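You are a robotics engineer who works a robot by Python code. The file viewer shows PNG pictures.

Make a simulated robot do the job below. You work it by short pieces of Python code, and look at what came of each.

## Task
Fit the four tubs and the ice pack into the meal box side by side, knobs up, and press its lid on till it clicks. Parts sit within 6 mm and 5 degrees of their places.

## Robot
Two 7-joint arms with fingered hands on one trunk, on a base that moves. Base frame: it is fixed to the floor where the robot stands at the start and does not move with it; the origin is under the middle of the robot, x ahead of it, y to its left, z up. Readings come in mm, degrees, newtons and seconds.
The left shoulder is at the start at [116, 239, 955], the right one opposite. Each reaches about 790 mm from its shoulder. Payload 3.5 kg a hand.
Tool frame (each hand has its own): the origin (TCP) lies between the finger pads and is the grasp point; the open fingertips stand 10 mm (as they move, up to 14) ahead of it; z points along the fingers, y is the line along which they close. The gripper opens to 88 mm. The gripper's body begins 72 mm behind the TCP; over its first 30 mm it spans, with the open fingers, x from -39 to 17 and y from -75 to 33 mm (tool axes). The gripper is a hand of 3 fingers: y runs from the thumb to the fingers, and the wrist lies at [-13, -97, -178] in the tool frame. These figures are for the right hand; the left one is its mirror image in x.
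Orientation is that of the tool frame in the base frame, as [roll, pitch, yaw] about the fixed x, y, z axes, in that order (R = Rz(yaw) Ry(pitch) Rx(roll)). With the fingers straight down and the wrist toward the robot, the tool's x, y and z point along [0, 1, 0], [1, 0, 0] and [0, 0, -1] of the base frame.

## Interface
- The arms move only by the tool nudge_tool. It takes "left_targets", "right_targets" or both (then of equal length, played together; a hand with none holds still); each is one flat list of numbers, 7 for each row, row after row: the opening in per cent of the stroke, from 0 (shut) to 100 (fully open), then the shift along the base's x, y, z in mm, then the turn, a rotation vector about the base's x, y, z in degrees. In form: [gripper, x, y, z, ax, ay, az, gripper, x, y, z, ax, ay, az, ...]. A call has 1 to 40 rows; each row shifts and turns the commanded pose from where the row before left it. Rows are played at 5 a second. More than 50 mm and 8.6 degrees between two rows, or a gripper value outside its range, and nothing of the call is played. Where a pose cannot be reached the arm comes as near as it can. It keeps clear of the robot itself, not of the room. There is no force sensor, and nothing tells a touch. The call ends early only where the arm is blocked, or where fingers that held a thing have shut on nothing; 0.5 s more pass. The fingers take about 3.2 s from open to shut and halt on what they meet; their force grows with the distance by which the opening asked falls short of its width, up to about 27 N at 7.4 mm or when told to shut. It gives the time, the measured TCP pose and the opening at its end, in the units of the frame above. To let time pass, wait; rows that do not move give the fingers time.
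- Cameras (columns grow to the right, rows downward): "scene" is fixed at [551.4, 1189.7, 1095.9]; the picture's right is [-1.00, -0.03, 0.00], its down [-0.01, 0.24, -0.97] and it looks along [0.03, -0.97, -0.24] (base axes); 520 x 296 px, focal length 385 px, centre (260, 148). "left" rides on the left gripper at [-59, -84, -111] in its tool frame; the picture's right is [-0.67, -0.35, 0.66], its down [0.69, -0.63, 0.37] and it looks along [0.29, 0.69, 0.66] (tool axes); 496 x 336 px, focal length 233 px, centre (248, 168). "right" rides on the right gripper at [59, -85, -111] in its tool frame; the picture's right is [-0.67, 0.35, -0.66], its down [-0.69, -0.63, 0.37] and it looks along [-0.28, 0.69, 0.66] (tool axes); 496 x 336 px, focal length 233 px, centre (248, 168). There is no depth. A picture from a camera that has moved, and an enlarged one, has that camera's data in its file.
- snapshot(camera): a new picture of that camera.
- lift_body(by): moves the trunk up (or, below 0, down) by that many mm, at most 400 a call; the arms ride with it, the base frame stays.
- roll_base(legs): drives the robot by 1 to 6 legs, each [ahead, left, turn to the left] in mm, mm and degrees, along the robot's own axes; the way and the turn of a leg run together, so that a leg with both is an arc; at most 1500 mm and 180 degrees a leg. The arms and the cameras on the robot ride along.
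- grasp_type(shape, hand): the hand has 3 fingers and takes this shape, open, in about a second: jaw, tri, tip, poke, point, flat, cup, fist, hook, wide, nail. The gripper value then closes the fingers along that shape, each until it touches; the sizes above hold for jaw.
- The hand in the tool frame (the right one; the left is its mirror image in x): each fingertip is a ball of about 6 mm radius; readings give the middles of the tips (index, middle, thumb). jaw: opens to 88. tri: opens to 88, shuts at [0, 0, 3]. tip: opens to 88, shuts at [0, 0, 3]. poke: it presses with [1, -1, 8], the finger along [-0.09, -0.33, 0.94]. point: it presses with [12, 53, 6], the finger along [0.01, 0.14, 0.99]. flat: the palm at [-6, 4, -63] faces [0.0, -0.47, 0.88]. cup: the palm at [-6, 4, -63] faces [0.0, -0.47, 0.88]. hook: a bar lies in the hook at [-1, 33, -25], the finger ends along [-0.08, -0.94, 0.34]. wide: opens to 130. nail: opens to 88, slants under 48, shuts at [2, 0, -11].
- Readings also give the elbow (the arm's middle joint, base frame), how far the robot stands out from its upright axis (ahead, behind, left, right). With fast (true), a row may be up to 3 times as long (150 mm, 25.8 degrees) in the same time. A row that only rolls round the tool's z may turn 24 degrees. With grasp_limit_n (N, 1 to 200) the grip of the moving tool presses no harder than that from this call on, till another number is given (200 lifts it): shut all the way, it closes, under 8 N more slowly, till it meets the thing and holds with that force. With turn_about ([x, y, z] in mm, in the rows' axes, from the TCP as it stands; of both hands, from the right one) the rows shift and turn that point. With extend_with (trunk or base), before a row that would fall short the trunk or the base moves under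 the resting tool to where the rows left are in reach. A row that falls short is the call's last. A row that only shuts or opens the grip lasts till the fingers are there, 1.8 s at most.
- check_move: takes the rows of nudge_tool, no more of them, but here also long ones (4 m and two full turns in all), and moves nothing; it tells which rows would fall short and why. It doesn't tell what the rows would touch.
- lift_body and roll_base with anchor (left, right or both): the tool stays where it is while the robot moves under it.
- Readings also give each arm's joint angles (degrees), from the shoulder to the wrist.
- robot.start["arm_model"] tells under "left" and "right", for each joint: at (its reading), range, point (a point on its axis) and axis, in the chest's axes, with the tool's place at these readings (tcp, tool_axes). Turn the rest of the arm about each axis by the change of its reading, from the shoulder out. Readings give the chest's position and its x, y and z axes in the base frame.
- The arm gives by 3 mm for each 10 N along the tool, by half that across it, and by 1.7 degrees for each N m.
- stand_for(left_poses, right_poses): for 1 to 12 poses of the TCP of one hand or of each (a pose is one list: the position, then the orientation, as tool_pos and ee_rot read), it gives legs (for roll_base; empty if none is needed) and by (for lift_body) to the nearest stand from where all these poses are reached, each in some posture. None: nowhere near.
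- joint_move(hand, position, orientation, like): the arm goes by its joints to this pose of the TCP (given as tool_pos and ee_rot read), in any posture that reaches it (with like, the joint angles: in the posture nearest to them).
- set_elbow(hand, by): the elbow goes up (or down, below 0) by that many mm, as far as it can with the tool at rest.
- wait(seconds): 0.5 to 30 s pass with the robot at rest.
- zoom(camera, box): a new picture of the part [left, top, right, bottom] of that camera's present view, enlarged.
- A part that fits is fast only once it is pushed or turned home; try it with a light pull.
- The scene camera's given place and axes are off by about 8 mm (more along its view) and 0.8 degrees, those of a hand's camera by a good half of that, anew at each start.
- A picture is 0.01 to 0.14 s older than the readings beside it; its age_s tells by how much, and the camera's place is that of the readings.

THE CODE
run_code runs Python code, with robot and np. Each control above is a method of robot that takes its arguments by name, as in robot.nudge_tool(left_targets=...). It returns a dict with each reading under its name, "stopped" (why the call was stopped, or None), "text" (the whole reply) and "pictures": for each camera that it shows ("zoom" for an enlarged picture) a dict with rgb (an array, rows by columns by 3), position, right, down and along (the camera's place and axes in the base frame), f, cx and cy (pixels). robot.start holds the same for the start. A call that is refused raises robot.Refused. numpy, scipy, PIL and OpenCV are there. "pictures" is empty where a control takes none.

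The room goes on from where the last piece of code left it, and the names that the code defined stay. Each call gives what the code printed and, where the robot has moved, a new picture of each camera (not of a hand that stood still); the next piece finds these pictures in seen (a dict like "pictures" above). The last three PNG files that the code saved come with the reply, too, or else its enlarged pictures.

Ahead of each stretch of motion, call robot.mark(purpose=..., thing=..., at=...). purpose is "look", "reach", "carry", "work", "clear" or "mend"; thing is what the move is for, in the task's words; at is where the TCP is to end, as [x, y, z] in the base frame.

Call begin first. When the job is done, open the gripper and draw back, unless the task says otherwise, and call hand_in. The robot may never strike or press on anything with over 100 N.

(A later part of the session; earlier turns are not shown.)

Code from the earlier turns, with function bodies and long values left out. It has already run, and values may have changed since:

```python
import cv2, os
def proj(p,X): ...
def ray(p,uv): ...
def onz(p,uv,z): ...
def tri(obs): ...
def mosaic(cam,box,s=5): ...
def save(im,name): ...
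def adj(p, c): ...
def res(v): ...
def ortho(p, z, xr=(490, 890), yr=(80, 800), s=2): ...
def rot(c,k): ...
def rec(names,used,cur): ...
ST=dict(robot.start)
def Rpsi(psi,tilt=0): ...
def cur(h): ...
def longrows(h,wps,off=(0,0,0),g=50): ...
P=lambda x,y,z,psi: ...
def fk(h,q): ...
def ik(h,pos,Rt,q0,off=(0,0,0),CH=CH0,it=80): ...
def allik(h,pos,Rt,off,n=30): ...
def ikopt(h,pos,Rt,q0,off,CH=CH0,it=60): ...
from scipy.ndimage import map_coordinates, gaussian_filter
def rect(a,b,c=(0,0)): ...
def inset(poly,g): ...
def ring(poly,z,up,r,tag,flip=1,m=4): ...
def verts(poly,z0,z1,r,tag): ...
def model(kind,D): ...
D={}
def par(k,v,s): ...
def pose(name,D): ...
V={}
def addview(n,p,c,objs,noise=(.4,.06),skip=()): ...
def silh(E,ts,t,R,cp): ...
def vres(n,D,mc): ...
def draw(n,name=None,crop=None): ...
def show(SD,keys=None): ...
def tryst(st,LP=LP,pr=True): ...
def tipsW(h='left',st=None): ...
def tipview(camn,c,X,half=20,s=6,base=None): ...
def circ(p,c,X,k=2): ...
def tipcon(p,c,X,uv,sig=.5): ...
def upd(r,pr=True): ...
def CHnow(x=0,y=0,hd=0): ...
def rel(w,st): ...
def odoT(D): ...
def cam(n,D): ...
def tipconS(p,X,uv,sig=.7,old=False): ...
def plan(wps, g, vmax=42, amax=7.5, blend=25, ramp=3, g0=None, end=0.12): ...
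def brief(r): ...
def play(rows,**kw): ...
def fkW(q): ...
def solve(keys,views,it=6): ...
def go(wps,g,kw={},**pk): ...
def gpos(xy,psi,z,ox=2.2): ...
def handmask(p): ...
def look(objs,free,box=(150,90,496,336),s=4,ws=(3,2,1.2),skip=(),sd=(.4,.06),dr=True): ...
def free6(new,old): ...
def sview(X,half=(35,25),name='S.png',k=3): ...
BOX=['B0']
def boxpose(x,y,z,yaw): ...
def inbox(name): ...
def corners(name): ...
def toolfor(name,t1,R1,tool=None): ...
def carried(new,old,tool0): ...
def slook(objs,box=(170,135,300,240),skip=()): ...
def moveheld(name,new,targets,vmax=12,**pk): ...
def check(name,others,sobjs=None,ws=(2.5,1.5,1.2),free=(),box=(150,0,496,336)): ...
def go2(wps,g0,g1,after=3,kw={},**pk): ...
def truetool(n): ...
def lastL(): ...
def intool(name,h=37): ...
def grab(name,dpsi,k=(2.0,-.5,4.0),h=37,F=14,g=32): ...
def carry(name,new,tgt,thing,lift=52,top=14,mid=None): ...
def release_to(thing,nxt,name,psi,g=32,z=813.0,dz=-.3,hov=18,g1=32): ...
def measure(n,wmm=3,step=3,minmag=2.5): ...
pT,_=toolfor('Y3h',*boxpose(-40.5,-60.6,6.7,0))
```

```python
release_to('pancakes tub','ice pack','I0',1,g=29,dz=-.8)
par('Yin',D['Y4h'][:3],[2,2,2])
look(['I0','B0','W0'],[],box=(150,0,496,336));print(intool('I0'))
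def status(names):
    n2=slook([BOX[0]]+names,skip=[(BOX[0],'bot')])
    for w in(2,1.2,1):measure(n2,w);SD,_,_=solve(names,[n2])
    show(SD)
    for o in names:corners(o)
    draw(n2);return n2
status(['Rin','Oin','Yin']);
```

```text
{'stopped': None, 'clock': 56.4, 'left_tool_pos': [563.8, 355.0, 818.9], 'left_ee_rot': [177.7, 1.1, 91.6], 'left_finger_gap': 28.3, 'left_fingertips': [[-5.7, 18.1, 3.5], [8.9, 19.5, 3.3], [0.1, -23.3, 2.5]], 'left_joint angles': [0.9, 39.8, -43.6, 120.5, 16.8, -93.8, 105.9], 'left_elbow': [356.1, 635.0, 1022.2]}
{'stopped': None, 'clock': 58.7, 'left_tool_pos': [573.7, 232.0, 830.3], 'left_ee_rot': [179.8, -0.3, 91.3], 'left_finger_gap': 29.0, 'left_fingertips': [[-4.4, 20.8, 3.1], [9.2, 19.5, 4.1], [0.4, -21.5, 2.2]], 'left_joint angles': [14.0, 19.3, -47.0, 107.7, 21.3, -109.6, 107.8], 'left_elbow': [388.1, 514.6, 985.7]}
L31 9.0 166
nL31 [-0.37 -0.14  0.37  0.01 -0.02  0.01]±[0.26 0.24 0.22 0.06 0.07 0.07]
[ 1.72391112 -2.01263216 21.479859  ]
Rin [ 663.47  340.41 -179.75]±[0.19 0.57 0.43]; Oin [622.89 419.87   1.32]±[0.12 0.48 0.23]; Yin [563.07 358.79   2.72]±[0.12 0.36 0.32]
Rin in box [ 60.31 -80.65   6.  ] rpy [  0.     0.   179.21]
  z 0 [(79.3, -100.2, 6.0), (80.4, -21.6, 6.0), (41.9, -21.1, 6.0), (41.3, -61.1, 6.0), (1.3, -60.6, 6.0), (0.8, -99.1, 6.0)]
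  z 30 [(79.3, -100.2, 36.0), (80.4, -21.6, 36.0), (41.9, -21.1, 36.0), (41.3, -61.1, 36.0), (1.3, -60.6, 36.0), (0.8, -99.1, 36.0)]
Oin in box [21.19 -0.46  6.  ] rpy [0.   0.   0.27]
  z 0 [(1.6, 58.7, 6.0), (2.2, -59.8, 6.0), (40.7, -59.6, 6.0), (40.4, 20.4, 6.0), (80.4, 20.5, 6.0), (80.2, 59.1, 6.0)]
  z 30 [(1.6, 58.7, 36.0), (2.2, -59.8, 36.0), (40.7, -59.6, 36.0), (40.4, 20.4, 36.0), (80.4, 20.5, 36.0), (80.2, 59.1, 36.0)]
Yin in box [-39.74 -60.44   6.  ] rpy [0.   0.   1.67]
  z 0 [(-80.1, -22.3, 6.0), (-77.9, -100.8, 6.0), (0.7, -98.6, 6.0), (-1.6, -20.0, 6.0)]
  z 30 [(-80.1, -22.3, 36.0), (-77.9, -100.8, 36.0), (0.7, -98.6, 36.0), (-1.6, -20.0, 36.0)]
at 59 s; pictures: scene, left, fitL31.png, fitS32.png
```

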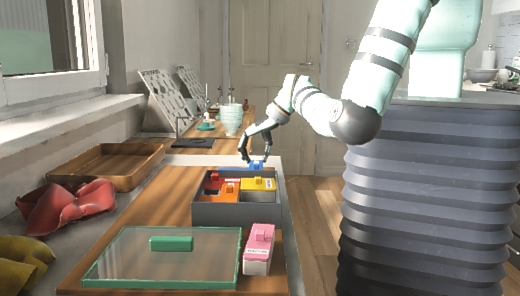

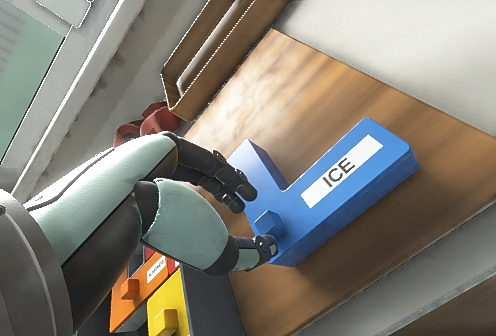

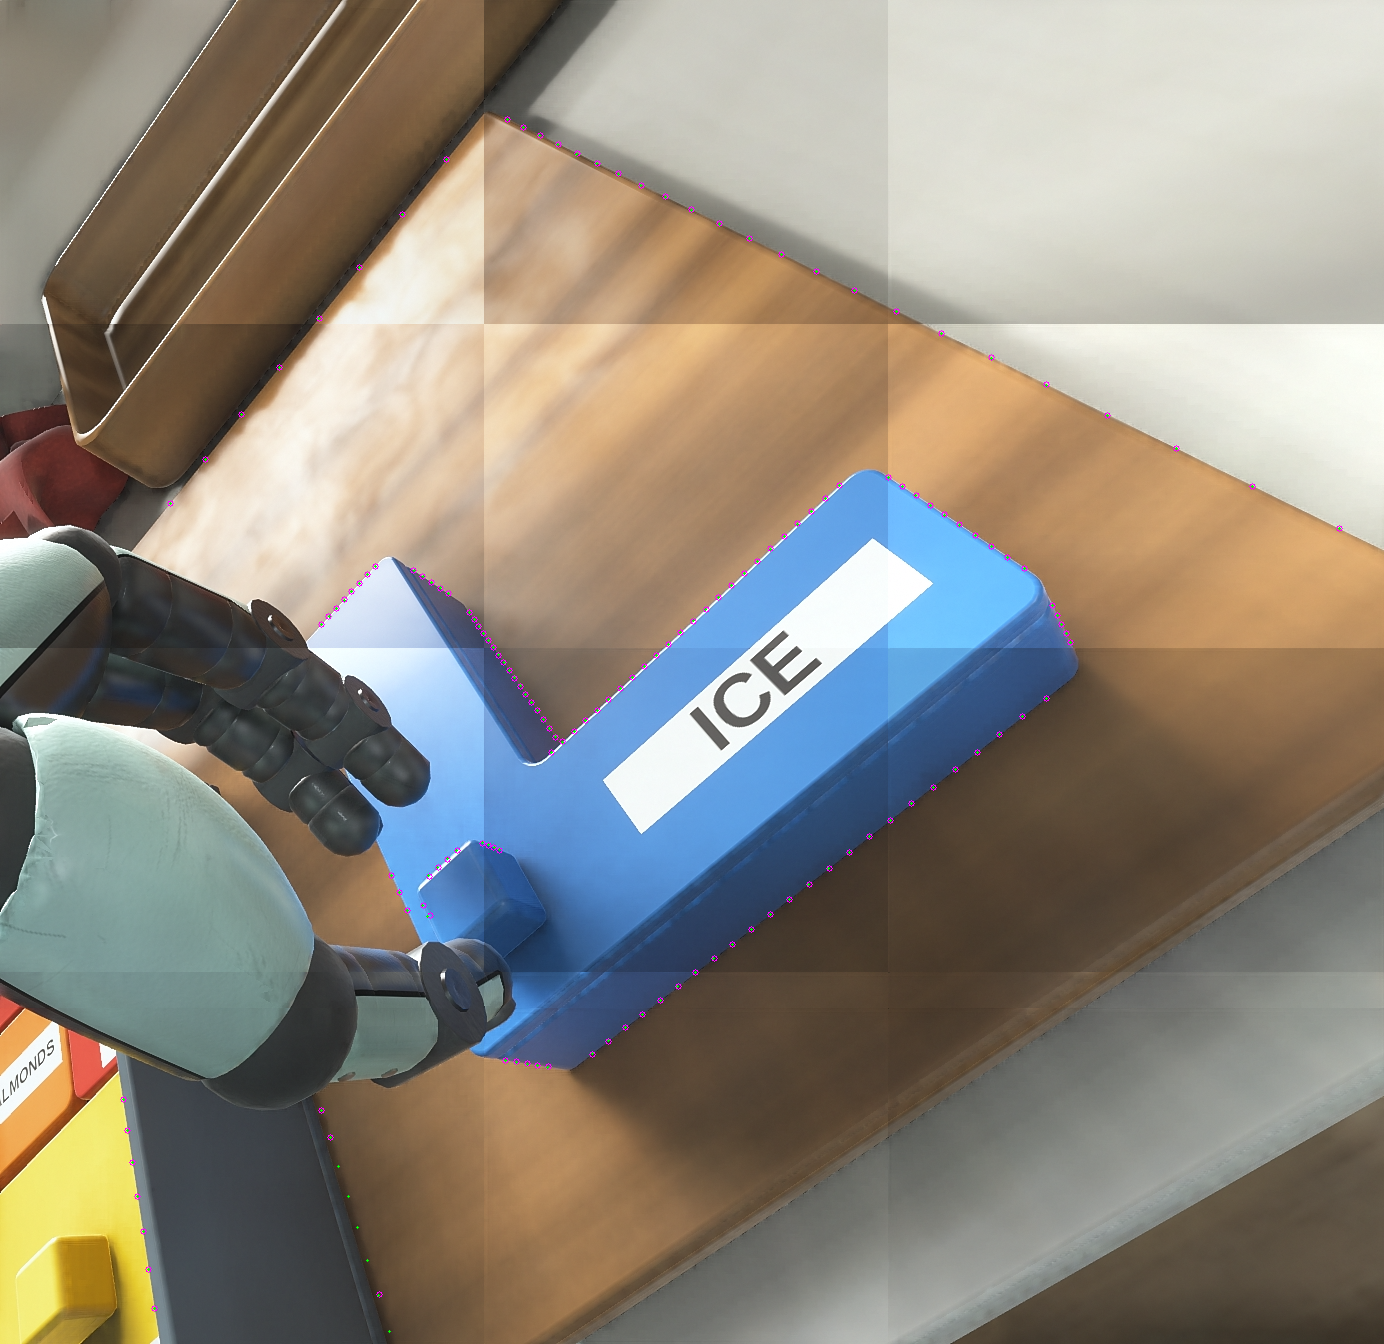

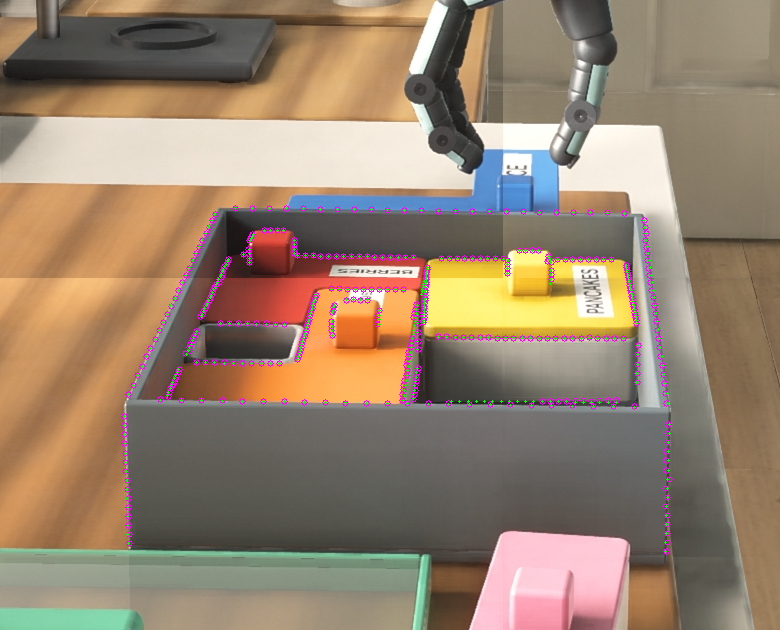

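```python
grab('I0',0,k=(2.0,-1.2,3.8),F=18);assert 8<ST['left_finger_gap']<17
tool0=cur('left');t,_=boxpose(-19,78,47,0)
robot.mark(purpose='carry',thing='ice pack',at=[float(x) for x in t])
go([(tool0[0]+[0,0,45],tool0[1])],0,vmax=15)
carried('I1h','I0',tool0)
look(['I1h','B0','W0','Yin','Oin'],['I1h'],box=(150,0,496,336),ws=(6,4,3,2,1.2));print(intool('I1h'));sview(cur('left')[0]+[30,0,-10],half=(45,25));
```

```text
knob in tool [ 1.7 -2.  21.5] move [ -0.7  -0.2 -17.7]
{'stopped': None, 'clock': 61.4, 'left_tool_pos': [572.9, 234.0, 813.6], 'left_ee_rot': [-179.6, 0.2, 90.9], 'left_finger_gap': 12.1, 'left_fingertips': [[-5.2, 11.1, 3.1], [9.6, 10.9, 2.7], [0.2, -12.2, 2.4]], 'left_joint angles': [14.6, 20.6, -49.0, 105.1, 20.4, -105.4, 108.7], 'left_elbow': [388.7, 520.5, 986.4]}
{'stopped': None, 'clock': 62.9, 'left_tool_pos': [571.2, 231.9, 856.4], 'left_ee_rot': [-179.6, 0.2, 90.9], 'left_finger_gap': 11.7, 'left_fingertips': [[-6.2, 10.8, 3.1], [9.0, 11.6, 2.7], [0.2, -12.2, 2.4]], 'left_joint angles': [13.9, 18.6, -44.5, 112.5, 25.3, -115.5, 107.2], 'left_elbow': [385.7, 513.4, 982.8]}
pred [570.53 232.01   1.06 814.72   0.     0.  ]
L33 17.5 237
I1h [568.29 235.41   1.5  816.01   3.42   3.64]±[0.32 0.3  0.22 0.57 0.46 0.37]; nL33 [-0.23  0.9   0.3  -0.07 -0.02 -0.  ]±[0.35 0.36 0.27 0.06 0.06 0.06]
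[ 0.31581005 -0.10256136  3.14067618]
at 63 s; pictures: scene, left, fitL33.png, S.png
```

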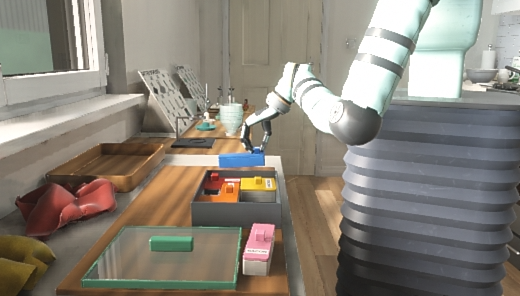

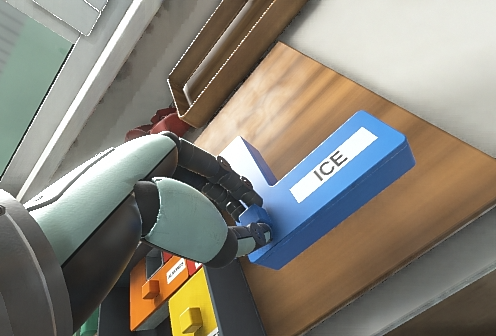

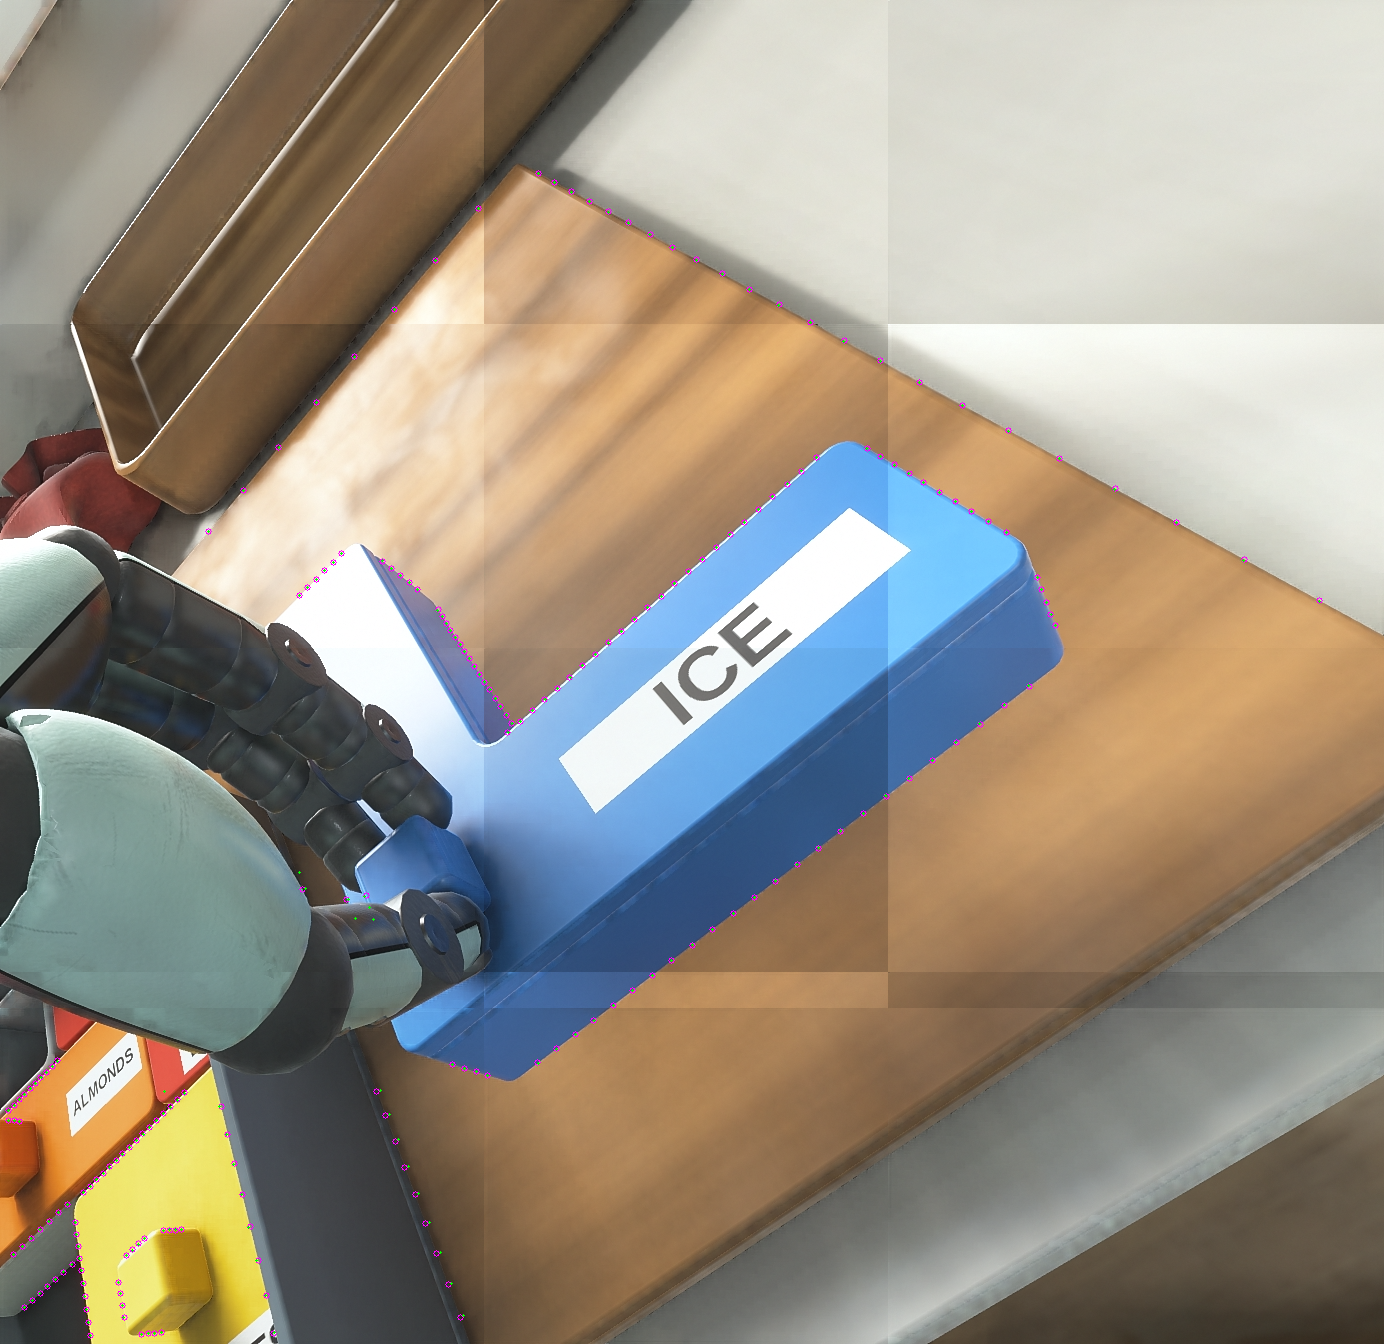

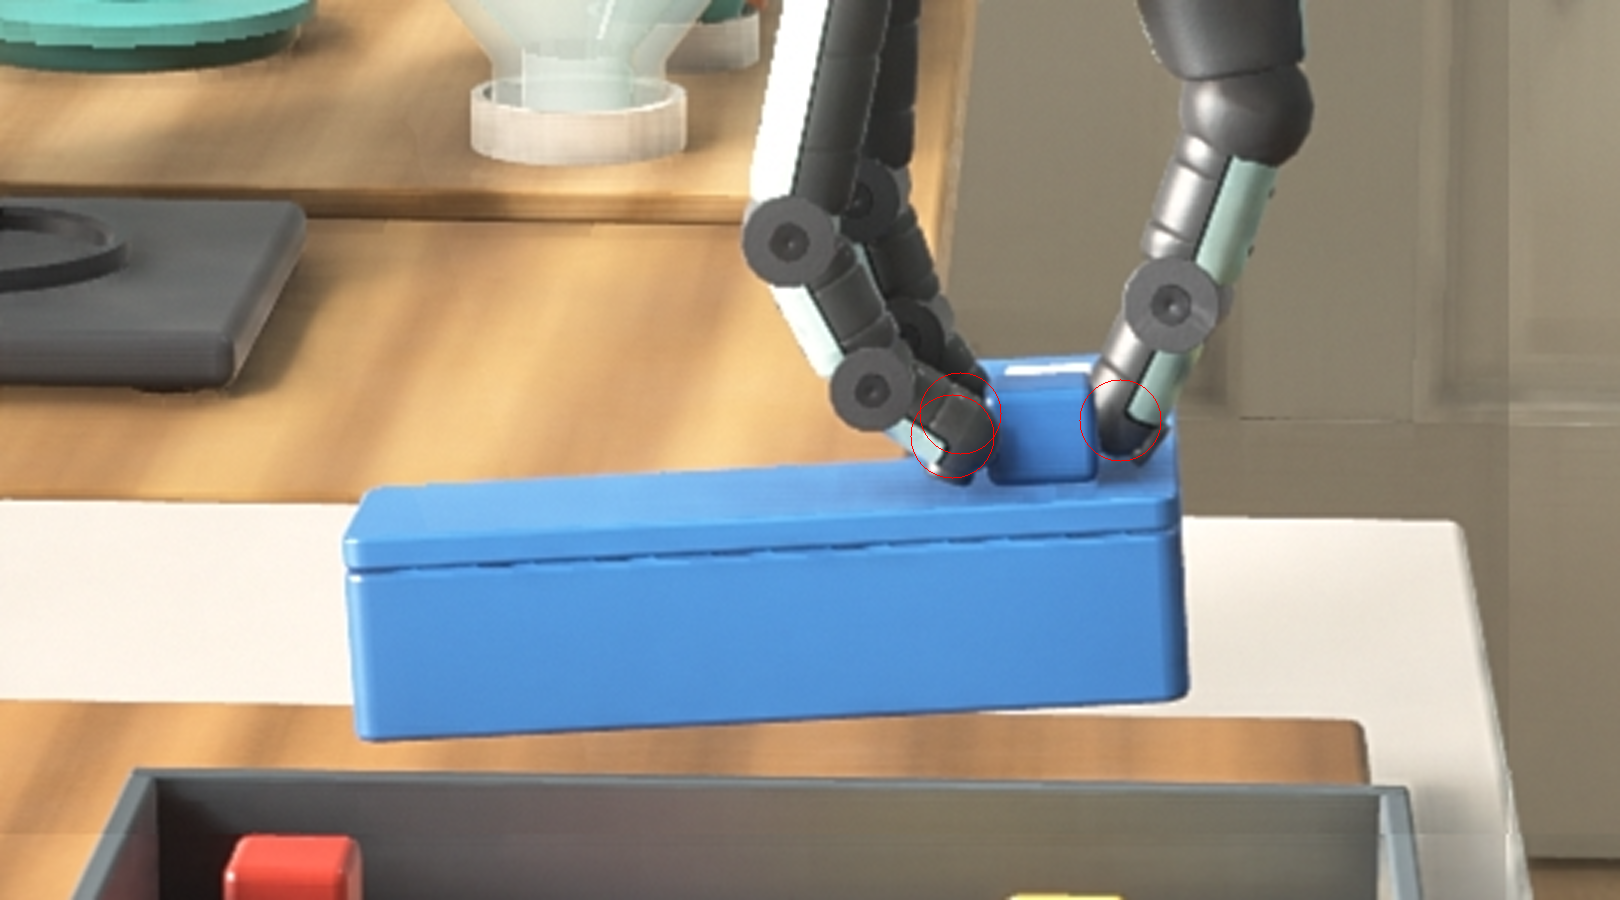

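```python
tool0=cur('left');p0,Rt0=tool0
pT,RT=toolfor('I1h',*boxpose(-40,80,63,0));print(pT,RT.as_euler('xyz',degrees=True))
go([(np.r_[p0[0],p0[1]+12,892],RT),(np.r_[pT[0],pT[1]-8,892],RT),(pT+[0,0,5],RT),(pT,RT)],0,blend=14,vmax=26)
carried('I2h','I1h',tool0)
n1=look(['I2h','B0','W0','Yin','Oin','Rin'],['I2h'],box=(150,0,496,336),ws=(6,4,3,2,1.2))
def both(name,n1,sobjs,free=(),ws=(2.5,1.5,1.2),box=(170,135,300,240)):
    n2=slook([name]+sobjs,skip=[(BOX[0],'bot')],box=box)
    for w in ws:
        for n in(n1,n2):measure(n,w)
        SD,c_,n_=solve([name,'n'+n1]+list(free),[n1,n2],it=6)
    print(c_,n_);show(SD);(corners if name[0]!='D' else inbox)(name);print('knob in tool',intool(name).round(1));draw(n1);draw(n2);return n2
both('I2h',n1,['B0','Yin','Oin','Rin']);
```

```text
[560.56603552 498.10028241 875.55087988] [176.80794176   3.67258972  90.32207628]
{'stopped': None, 'clock': 66.1, 'left_tool_pos': [561.9, 498.7, 875.6], 'left_ee_rot': [176.8, 3.7, 90.3], 'left_finger_gap': 11.6, 'left_fingertips': [[-6.2, 10.8, 3.1], [9.0, 11.6, 2.7], [-1.2, -11.7, 2.5]], 'left_joint angles': [-21.4, 69.1, -23.5, 133.6, 19.6, -68.4, 103.2], 'left_elbow': [321.0, 751.9, 1155.8]}
pred [561.58 499.78   1.03 834.97  -0.03  -0.01]
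L34 20.2 426
I2h [560.45 499.02   1.77 835.83   0.48   0.21]±[0.27 0.2  0.21 0.52 0.47 0.36]; nL34 [ 0.23 -0.09  0.25 -0.03  0.02 -0.03]±[0.26 0.26 0.17 0.05 0.06 0.05]
36.589248257623844 686
I2h [560.31 499.02   1.79 836.02   0.54   0.23]±[0.17 0.19 0.19 0.29 0.33 0.24]; nL34 [ 0.24 -0.11  0.2  -0.04  0.01 -0.03]±[0.26 0.24 0.15 0.05 0.06 0.05]
I2h in box [-39.93  79.82  64.1 ] rpy [0.55 0.21 0.74]
  z 0 [(-59.5, 98.8, 64.4), (-57.9, -19.7, 63.2), (-19.4, -19.2, 63.1), (-20.4, 60.8, 63.8), (59.6, 61.8, 63.6), (59.1, 100.4, 63.9)]
  z 30 [(-59.3, 98.6, 94.4), (-57.8, -20.0, 93.2), (-19.3, -19.5, 93.1), (-20.3, 60.5, 93.8), (59.7, 61.5, 93.5), (59.2, 100.1, 93.9)]
knob in tool [ 0.3 -1.6  2.2]
at 66 s; pictures: scene, left, fitL34.png, fitS35.png
```

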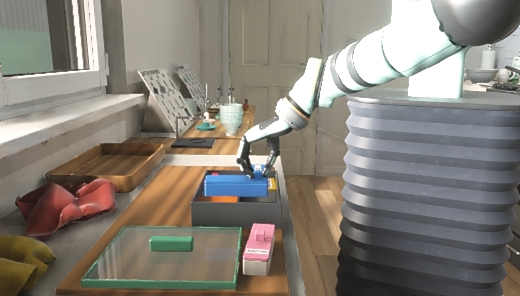

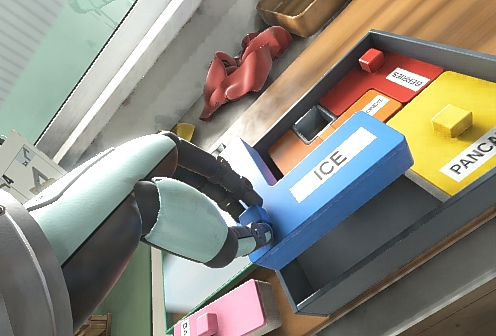

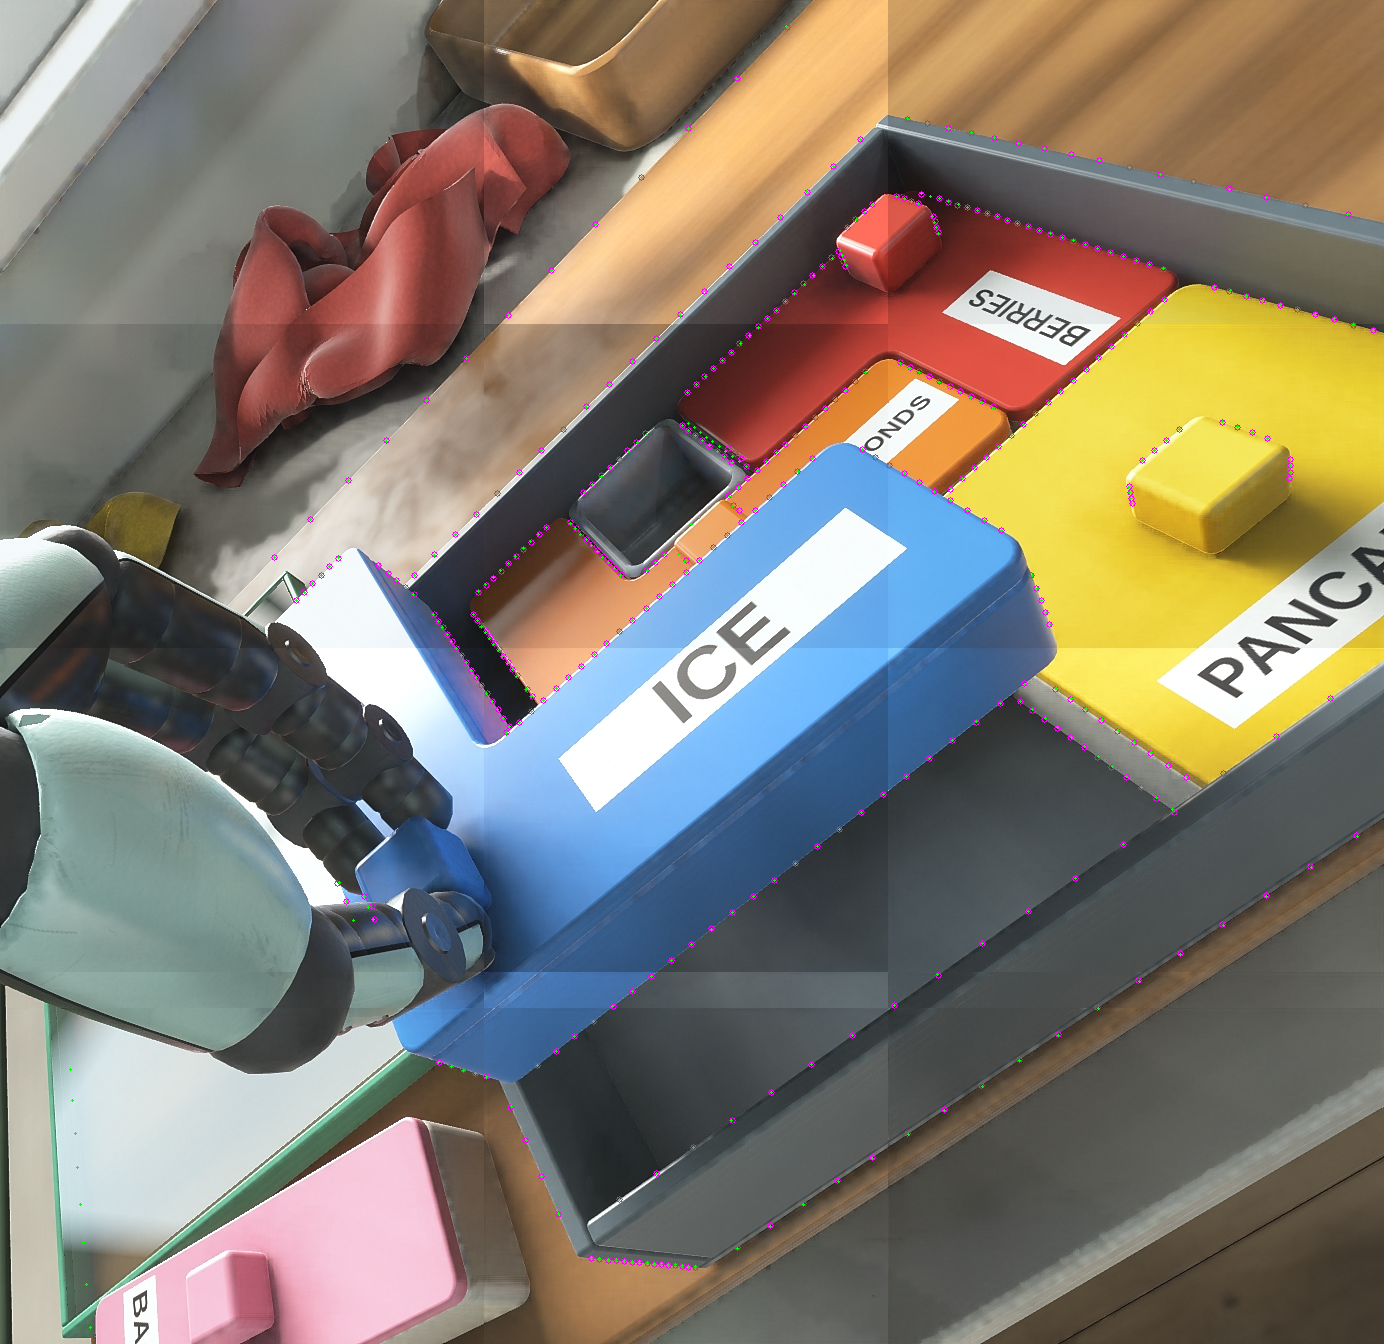

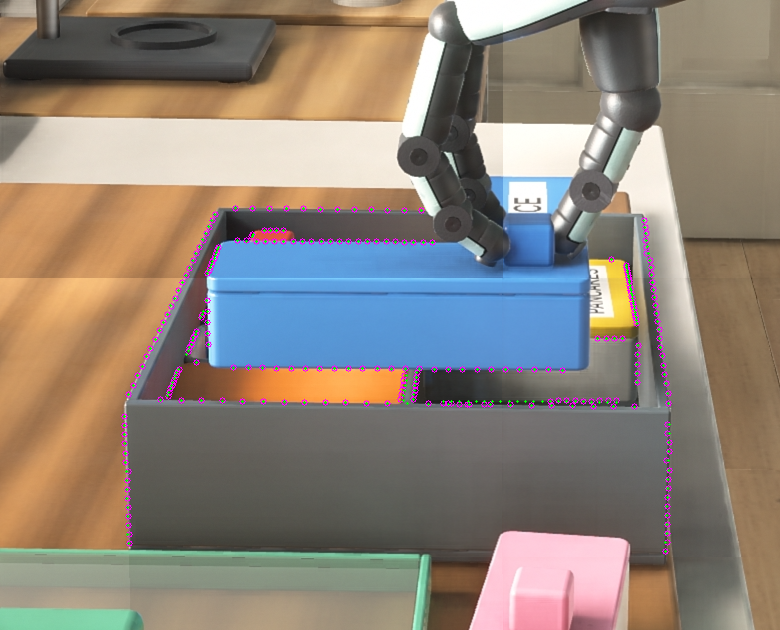

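```python
moveheld('I2h','I3h',[(-40,79.2,57.5,0),(-40,79.4,50,0),(-40,80,40.5,0)],vmax=8,amax=1.5)
check('I3h',['B0','Rin','Oin','Yin','W0'],['B0','Rin','Oin','Yin'],free=['Yin','Oin']);corners('Yin');corners('Oin')
```

```text
{'stopped': None, 'clock': 67.6, 'left_tool_pos': [560.3, 498.9, 853.7], 'left_ee_rot': [176.3, 4.2, 89.8], 'left_finger_gap': 11.6, 'left_fingertips': [[-6.2, 10.8, 3.1], [9.0, 11.6, 2.7], [-1.2, -11.7, 2.5]], 'left_joint angles': [-20.6, 67.0, -26.8, 129.2, 14.3, -63.9, 102.9], 'left_elbow': [315.1, 748.0, 1145.2]}
pred [559.06 498.88   1.32 814.1    0.04  -0.28]
L36 52.5 445
I3h [560.38 500.27   1.36 812.26   0.31  -0.04]±[0.28 0.21 0.22 0.53 0.48 0.36]; nL36 [-0.46 -0.   -0.41  0.02  0.01  0.01]±[0.26 0.25 0.17 0.06 0.06 0.05]
36.32601562212866 715
I3h [560.33 500.04   1.39 812.15   0.24  -0.11]±[0.2  0.21 0.2  0.4  0.43 0.3 ]; nL36 [-0.2  -0.18 -0.37 -0.   -0.01 -0.  ]±[0.26 0.26 0.15 0.06 0.06 0.05]; Yin [563.11 358.7    2.96]±[0.14 0.2  0.35]; Oin [622.77 419.47   1.49]±[0.15 0.15 0.19]
I3h in box [-39.89  80.84  40.23] rpy [ 0.23 -0.11  0.34]
  z 0 [(-59.3, 100.0, 40.3), (-58.6, -18.6, 39.8), (-20.0, -18.3, 39.9), (-20.5, 61.7, 40.2), (59.5, 62.2, 40.3), (59.3, 100.7, 40.5)]
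  z 30 [(-59.3, 99.9, 70.3), (-58.6, -18.7, 69.8), (-20.1, -18.5, 69.9), (-20.6, 61.6, 70.2), (59.4, 62.0, 70.3), (59.2, 100.6, 70.5)]
knob in tool [ 1.4 -0.3  4.9]
Yin in box [-39.7  -60.53   6.  ] rpy [0.   0.   1.91]
  z 0 [(-80.3, -22.6, 6.0), (-77.6, -101.1, 6.0), (0.9, -98.5, 6.0), (-1.8, -20.0, 6.0)]
  z 30 [(-80.3, -22.6, 36.0), (-77.6, -101.1, 36.0), (0.9, -98.5, 36.0), (-1.8, -20.0, 36.0)]
Oin in box [21.06 -0.86  6.  ] rpy [0.   0.   0.44]
  z 0 [(1.3, 58.3, 6.0), (2.3, -60.3, 6.0), (40.8, -60.0, 6.0), (40.2, 20.0, 6.0), (80.2, 20.3, 6.0), (79.9, 58.9, 6.0)]
  z 30 [(1.3, 58.3, 36.0), (2.3, -60.3, 36.0), (40.8, -60.0, 36.0), (40.2, 20.0, 36.0), (80.2, 20.3, 36.0), (79.9, 58.9, 36.0)]
at 68 s; pictures: scene, left, fitL36.png, fitS37.png
```

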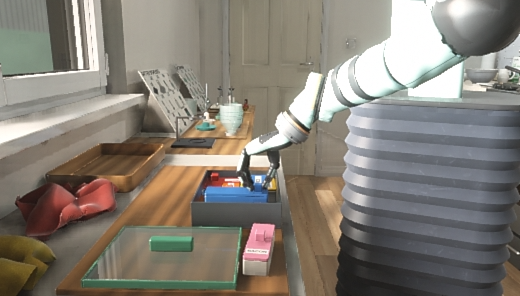

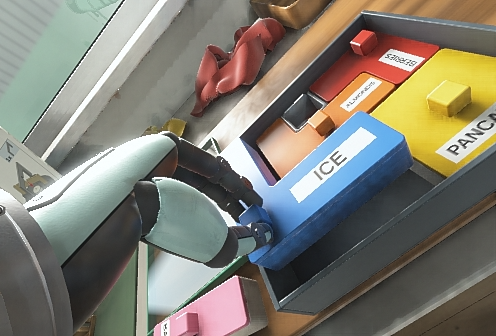

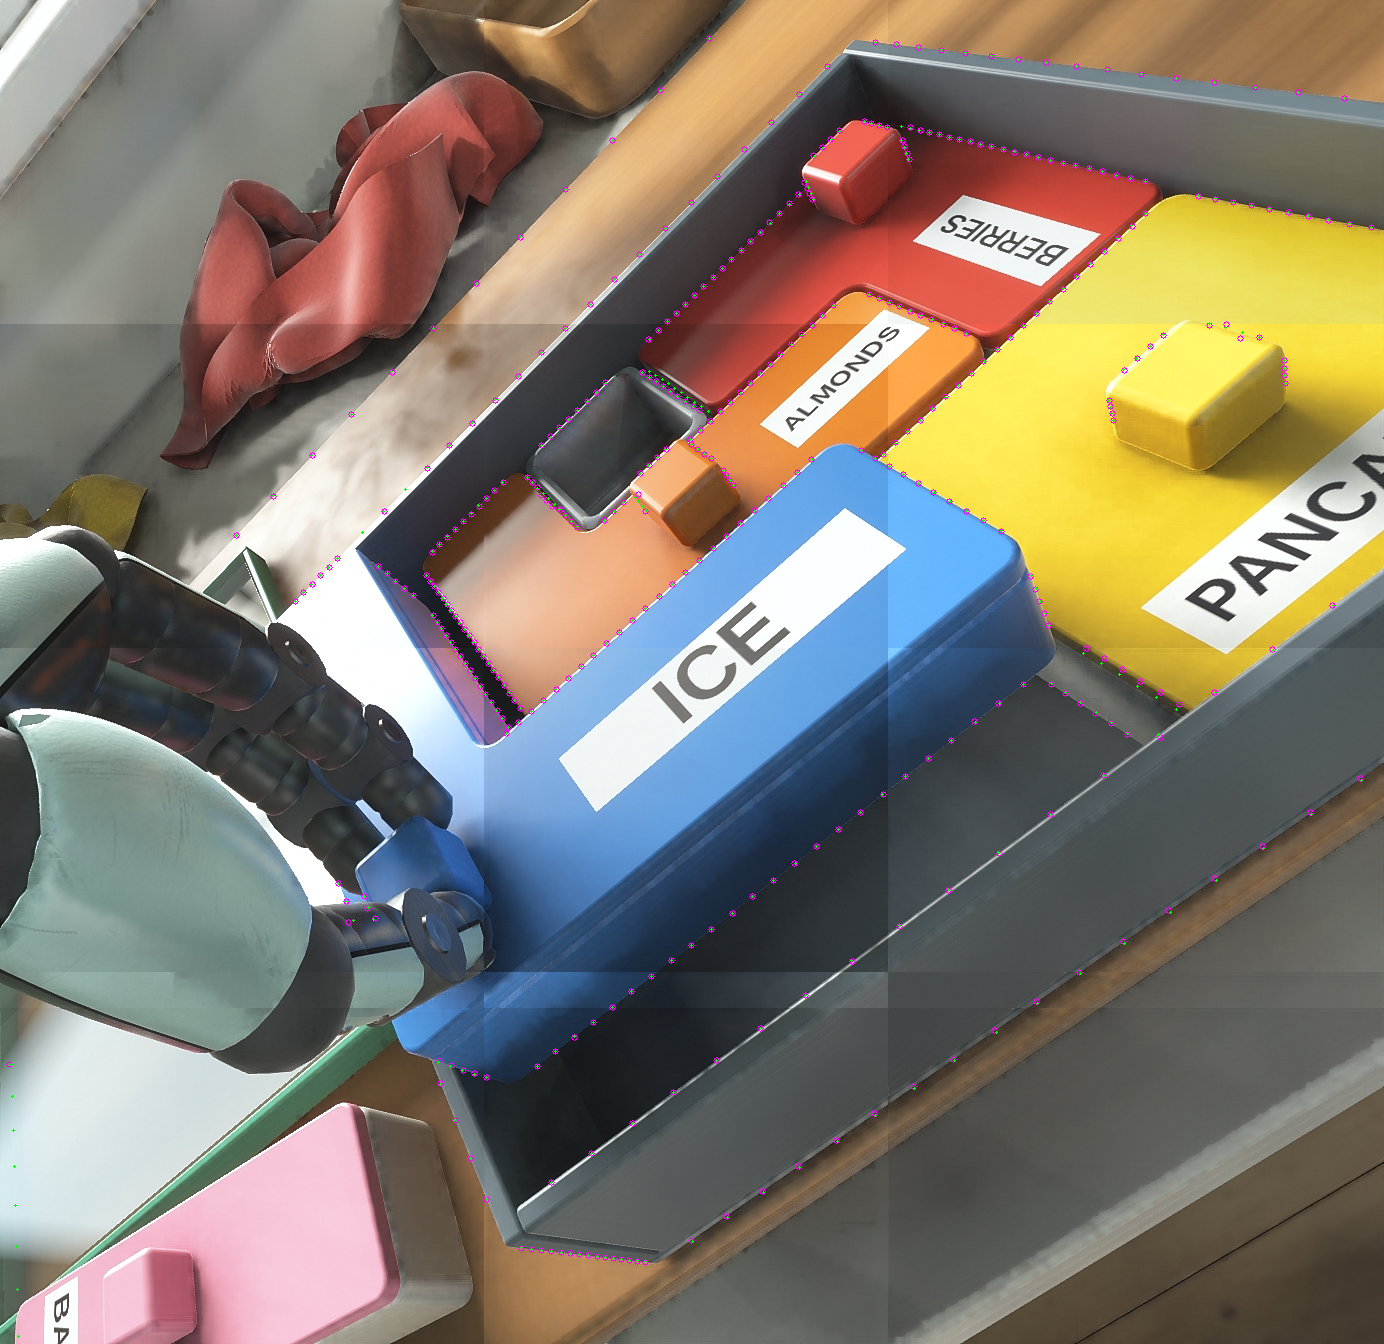

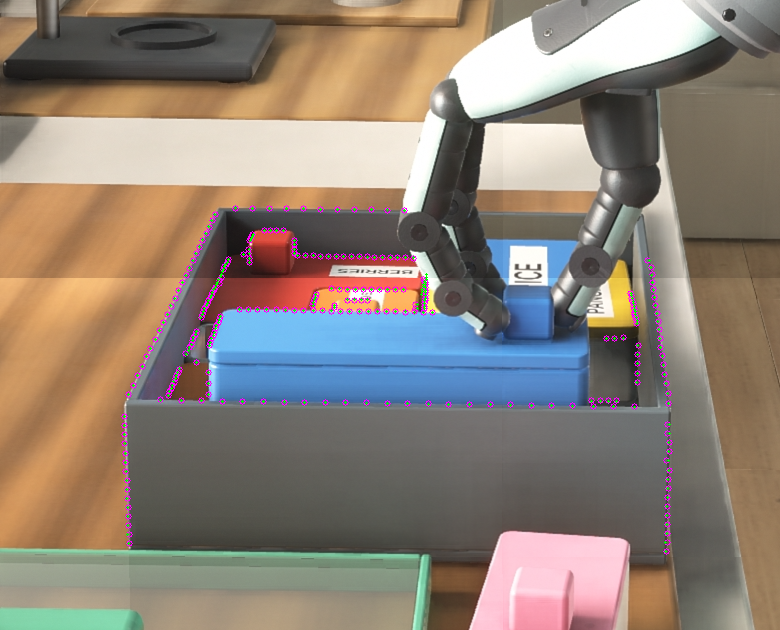

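```python
moveheld('I3h','I4h',[(-40,80.2,37,0),(-40,80.1,24,0),(-30,80.2,8,0)],vmax=10,amax=1.5)
check('I4h',['B0','Rin','Oin','Yin','W0'],['B0','Rin','Oin','Yin']);
```

```text
{'stopped': None, 'clock': 69.5, 'left_tool_pos': [570.4, 499.1, 820.4], 'left_ee_rot': [176.6, 4.3, 89.2], 'left_finger_gap': 11.3, 'left_fingertips': [[-6.2, 10.8, 3.1], [9.0, 11.6, 2.7], [0.1, -12.2, 1.8]], 'left_joint angles': [-17.7, 63.1, -29.8, 122.1, 10.9, -59.1, 100.2], 'left_elbow': [318.8, 740.2, 1122.2]}
pred [570.23 500.17   0.77 778.85   0.14   0.19]
L38 40.3 404
I4h [569.74 499.75   0.16 779.98   0.05   0.01]±[0.45 0.22 0.58 0.63 0.74 0.36]; nL38 [ 0.12 -0.01 -0.48 -0.03 -0.   -0.06]±[0.22 0.22 0.14 0.06 0.06 0.05]
34.83060400962824 622
I4h [569.76 499.71   0.19 779.91   0.06  -0.01]±[0.46 0.21 0.54 0.63 0.72 0.36]; nL38 [ 0.13 -0.03 -0.47 -0.04 -0.   -0.06]±[0.22 0.21 0.14 0.06 0.06 0.05]
I4h in box [-30.47  80.34   7.99] rpy [ 0.06 -0.01 -0.86]
  z 0 [(-49.5, 99.9, 8.0), (-51.2, -18.6, 7.9), (-12.7, -19.2, 7.9), (-11.5, 60.8, 8.0), (68.5, 59.6, 8.0), (69.1, 98.1, 8.0)]
  z 30 [(-49.5, 99.9, 38.0), (-51.2, -18.7, 37.9), (-12.7, -19.3, 37.9), (-11.5, 60.7, 38.0), (68.5, 59.5, 38.0), (69.1, 98.1, 38.0)]
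knob in tool [ 1.  -0.4  3.6]
at 69 s; pictures: scene, left, fitL38.png, fitS39.png
```

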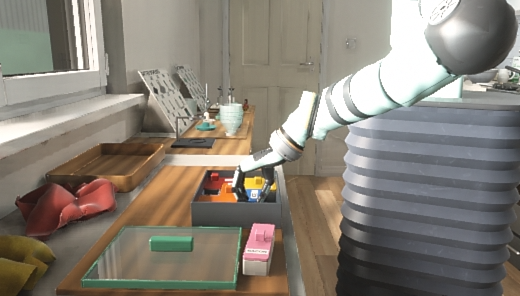

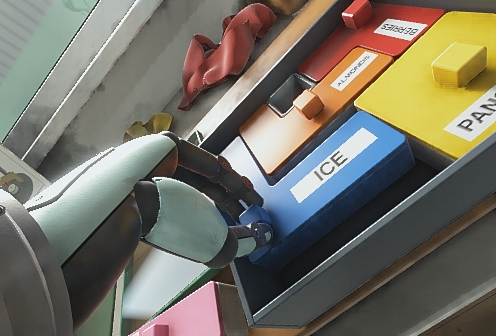

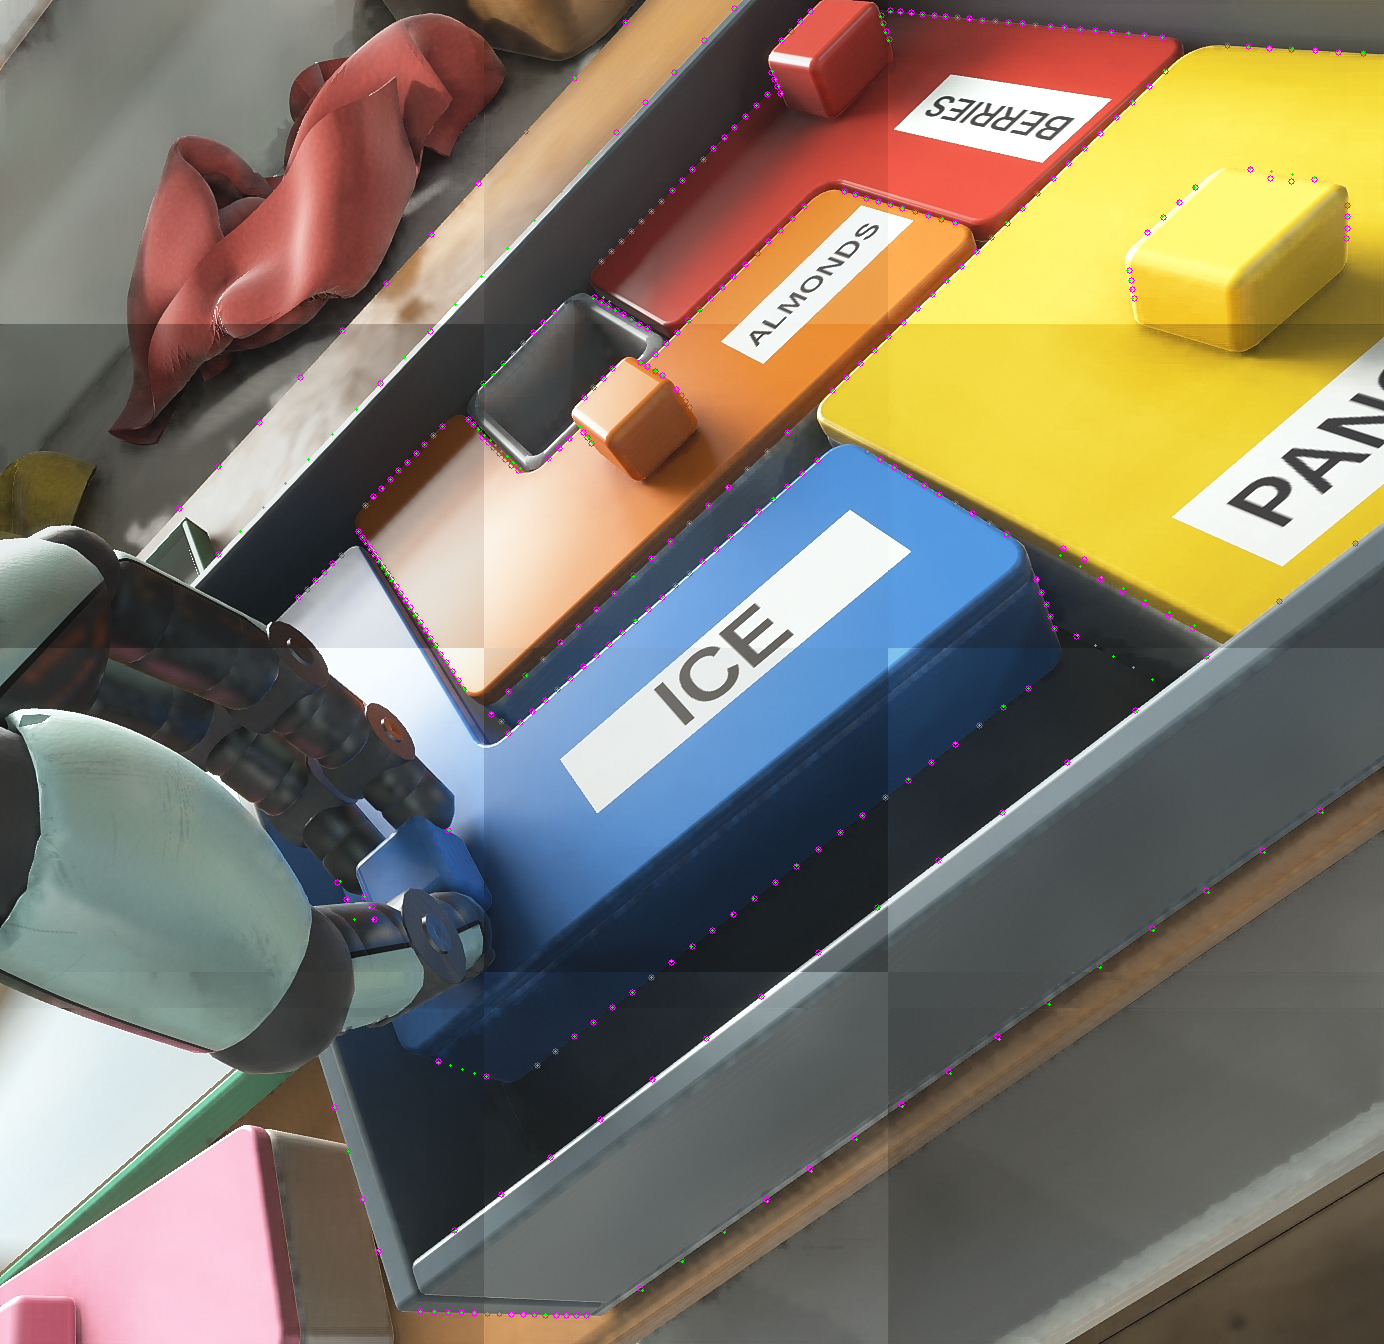

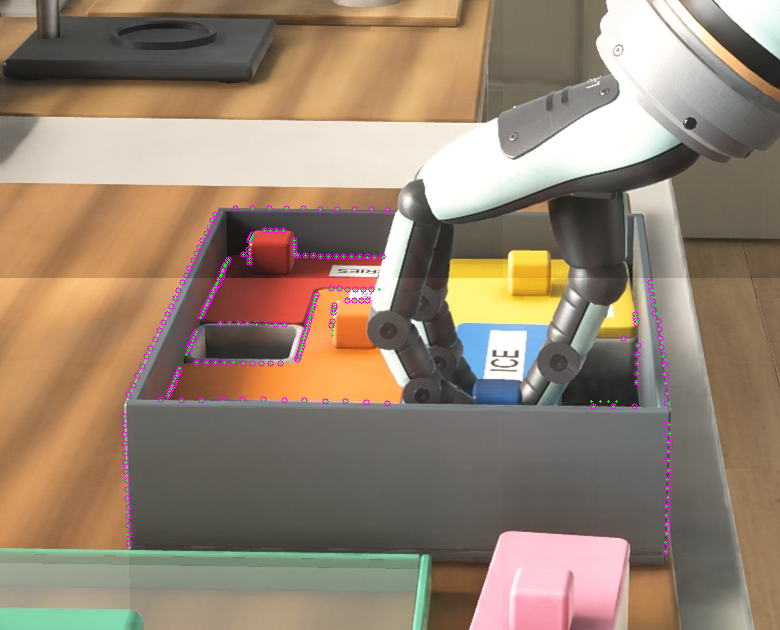

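```python
moveheld('I4h','I5h',[(-20,80.6,7.0,0),(-18.9,80.6,5.9,0)],vmax=5,amax=1.5)
check('I5h',['B0','Rin','Oin','Yin','W0'],['B0','Rin','Oin','Yin']);
```

```text
{'stopped': None, 'clock': 71.1, 'left_tool_pos': [581.7, 498.6, 818.3], 'left_ee_rot': [176.7, 4.6, 89.8], 'left_finger_gap': 11.2, 'left_fingertips': [[-7.1, 9.7, 3.0], [9.0, 11.6, 2.7], [0.1, -12.2, 1.8]], 'left_joint angles': [-15.9, 62.8, -29.8, 120.3, 12.5, -58.4, 99.5], 'left_elbow': [323.2, 735.6, 1120.3]}
pred [580.98 498.99   0.78 777.81  -0.24   0.09]
L40 45.5 355
I5h [580.66 499.35  -0.36 777.91   0.01   0.07]±[0.46 0.22 0.56 0.64 0.74 0.36]; nL40 [-0.29 -0.96 -0.95  0.02  0.01 -0.04]±[0.23 0.22 0.19 0.06 0.06 0.05]
42.25488470498564 590
I5h [580.65 499.32  -0.3  777.91   0.08   0.09]±[0.46 0.21 0.53 0.63 0.72 0.35]; nL40 [-0.26 -0.96 -0.89  0.02  0.01 -0.05]±[0.22 0.21 0.19 0.06 0.06 0.05]
I5h in box [-19.59  79.75   5.99] rpy [ 0.08  0.09 -1.35]
  z 0 [(-38.4, 99.5, 6.0), (-41.2, -19.0, 5.9), (-2.7, -20.0, 5.8), (-0.8, 60.0, 5.9), (79.2, 58.1, 5.8), (80.1, 96.7, 5.9)]
  z 30 [(-38.4, 99.4, 36.0), (-41.2, -19.1, 35.9), (-2.6, -20.0, 35.8), (-0.7, 60.0, 35.9), (79.3, 58.1, 35.8), (80.2, 96.6, 35.9)]
knob in tool [ 1.8 -1.3  4.4]
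at 71 s; pictures: scene, left, fitL40.png, fitS41.png
```

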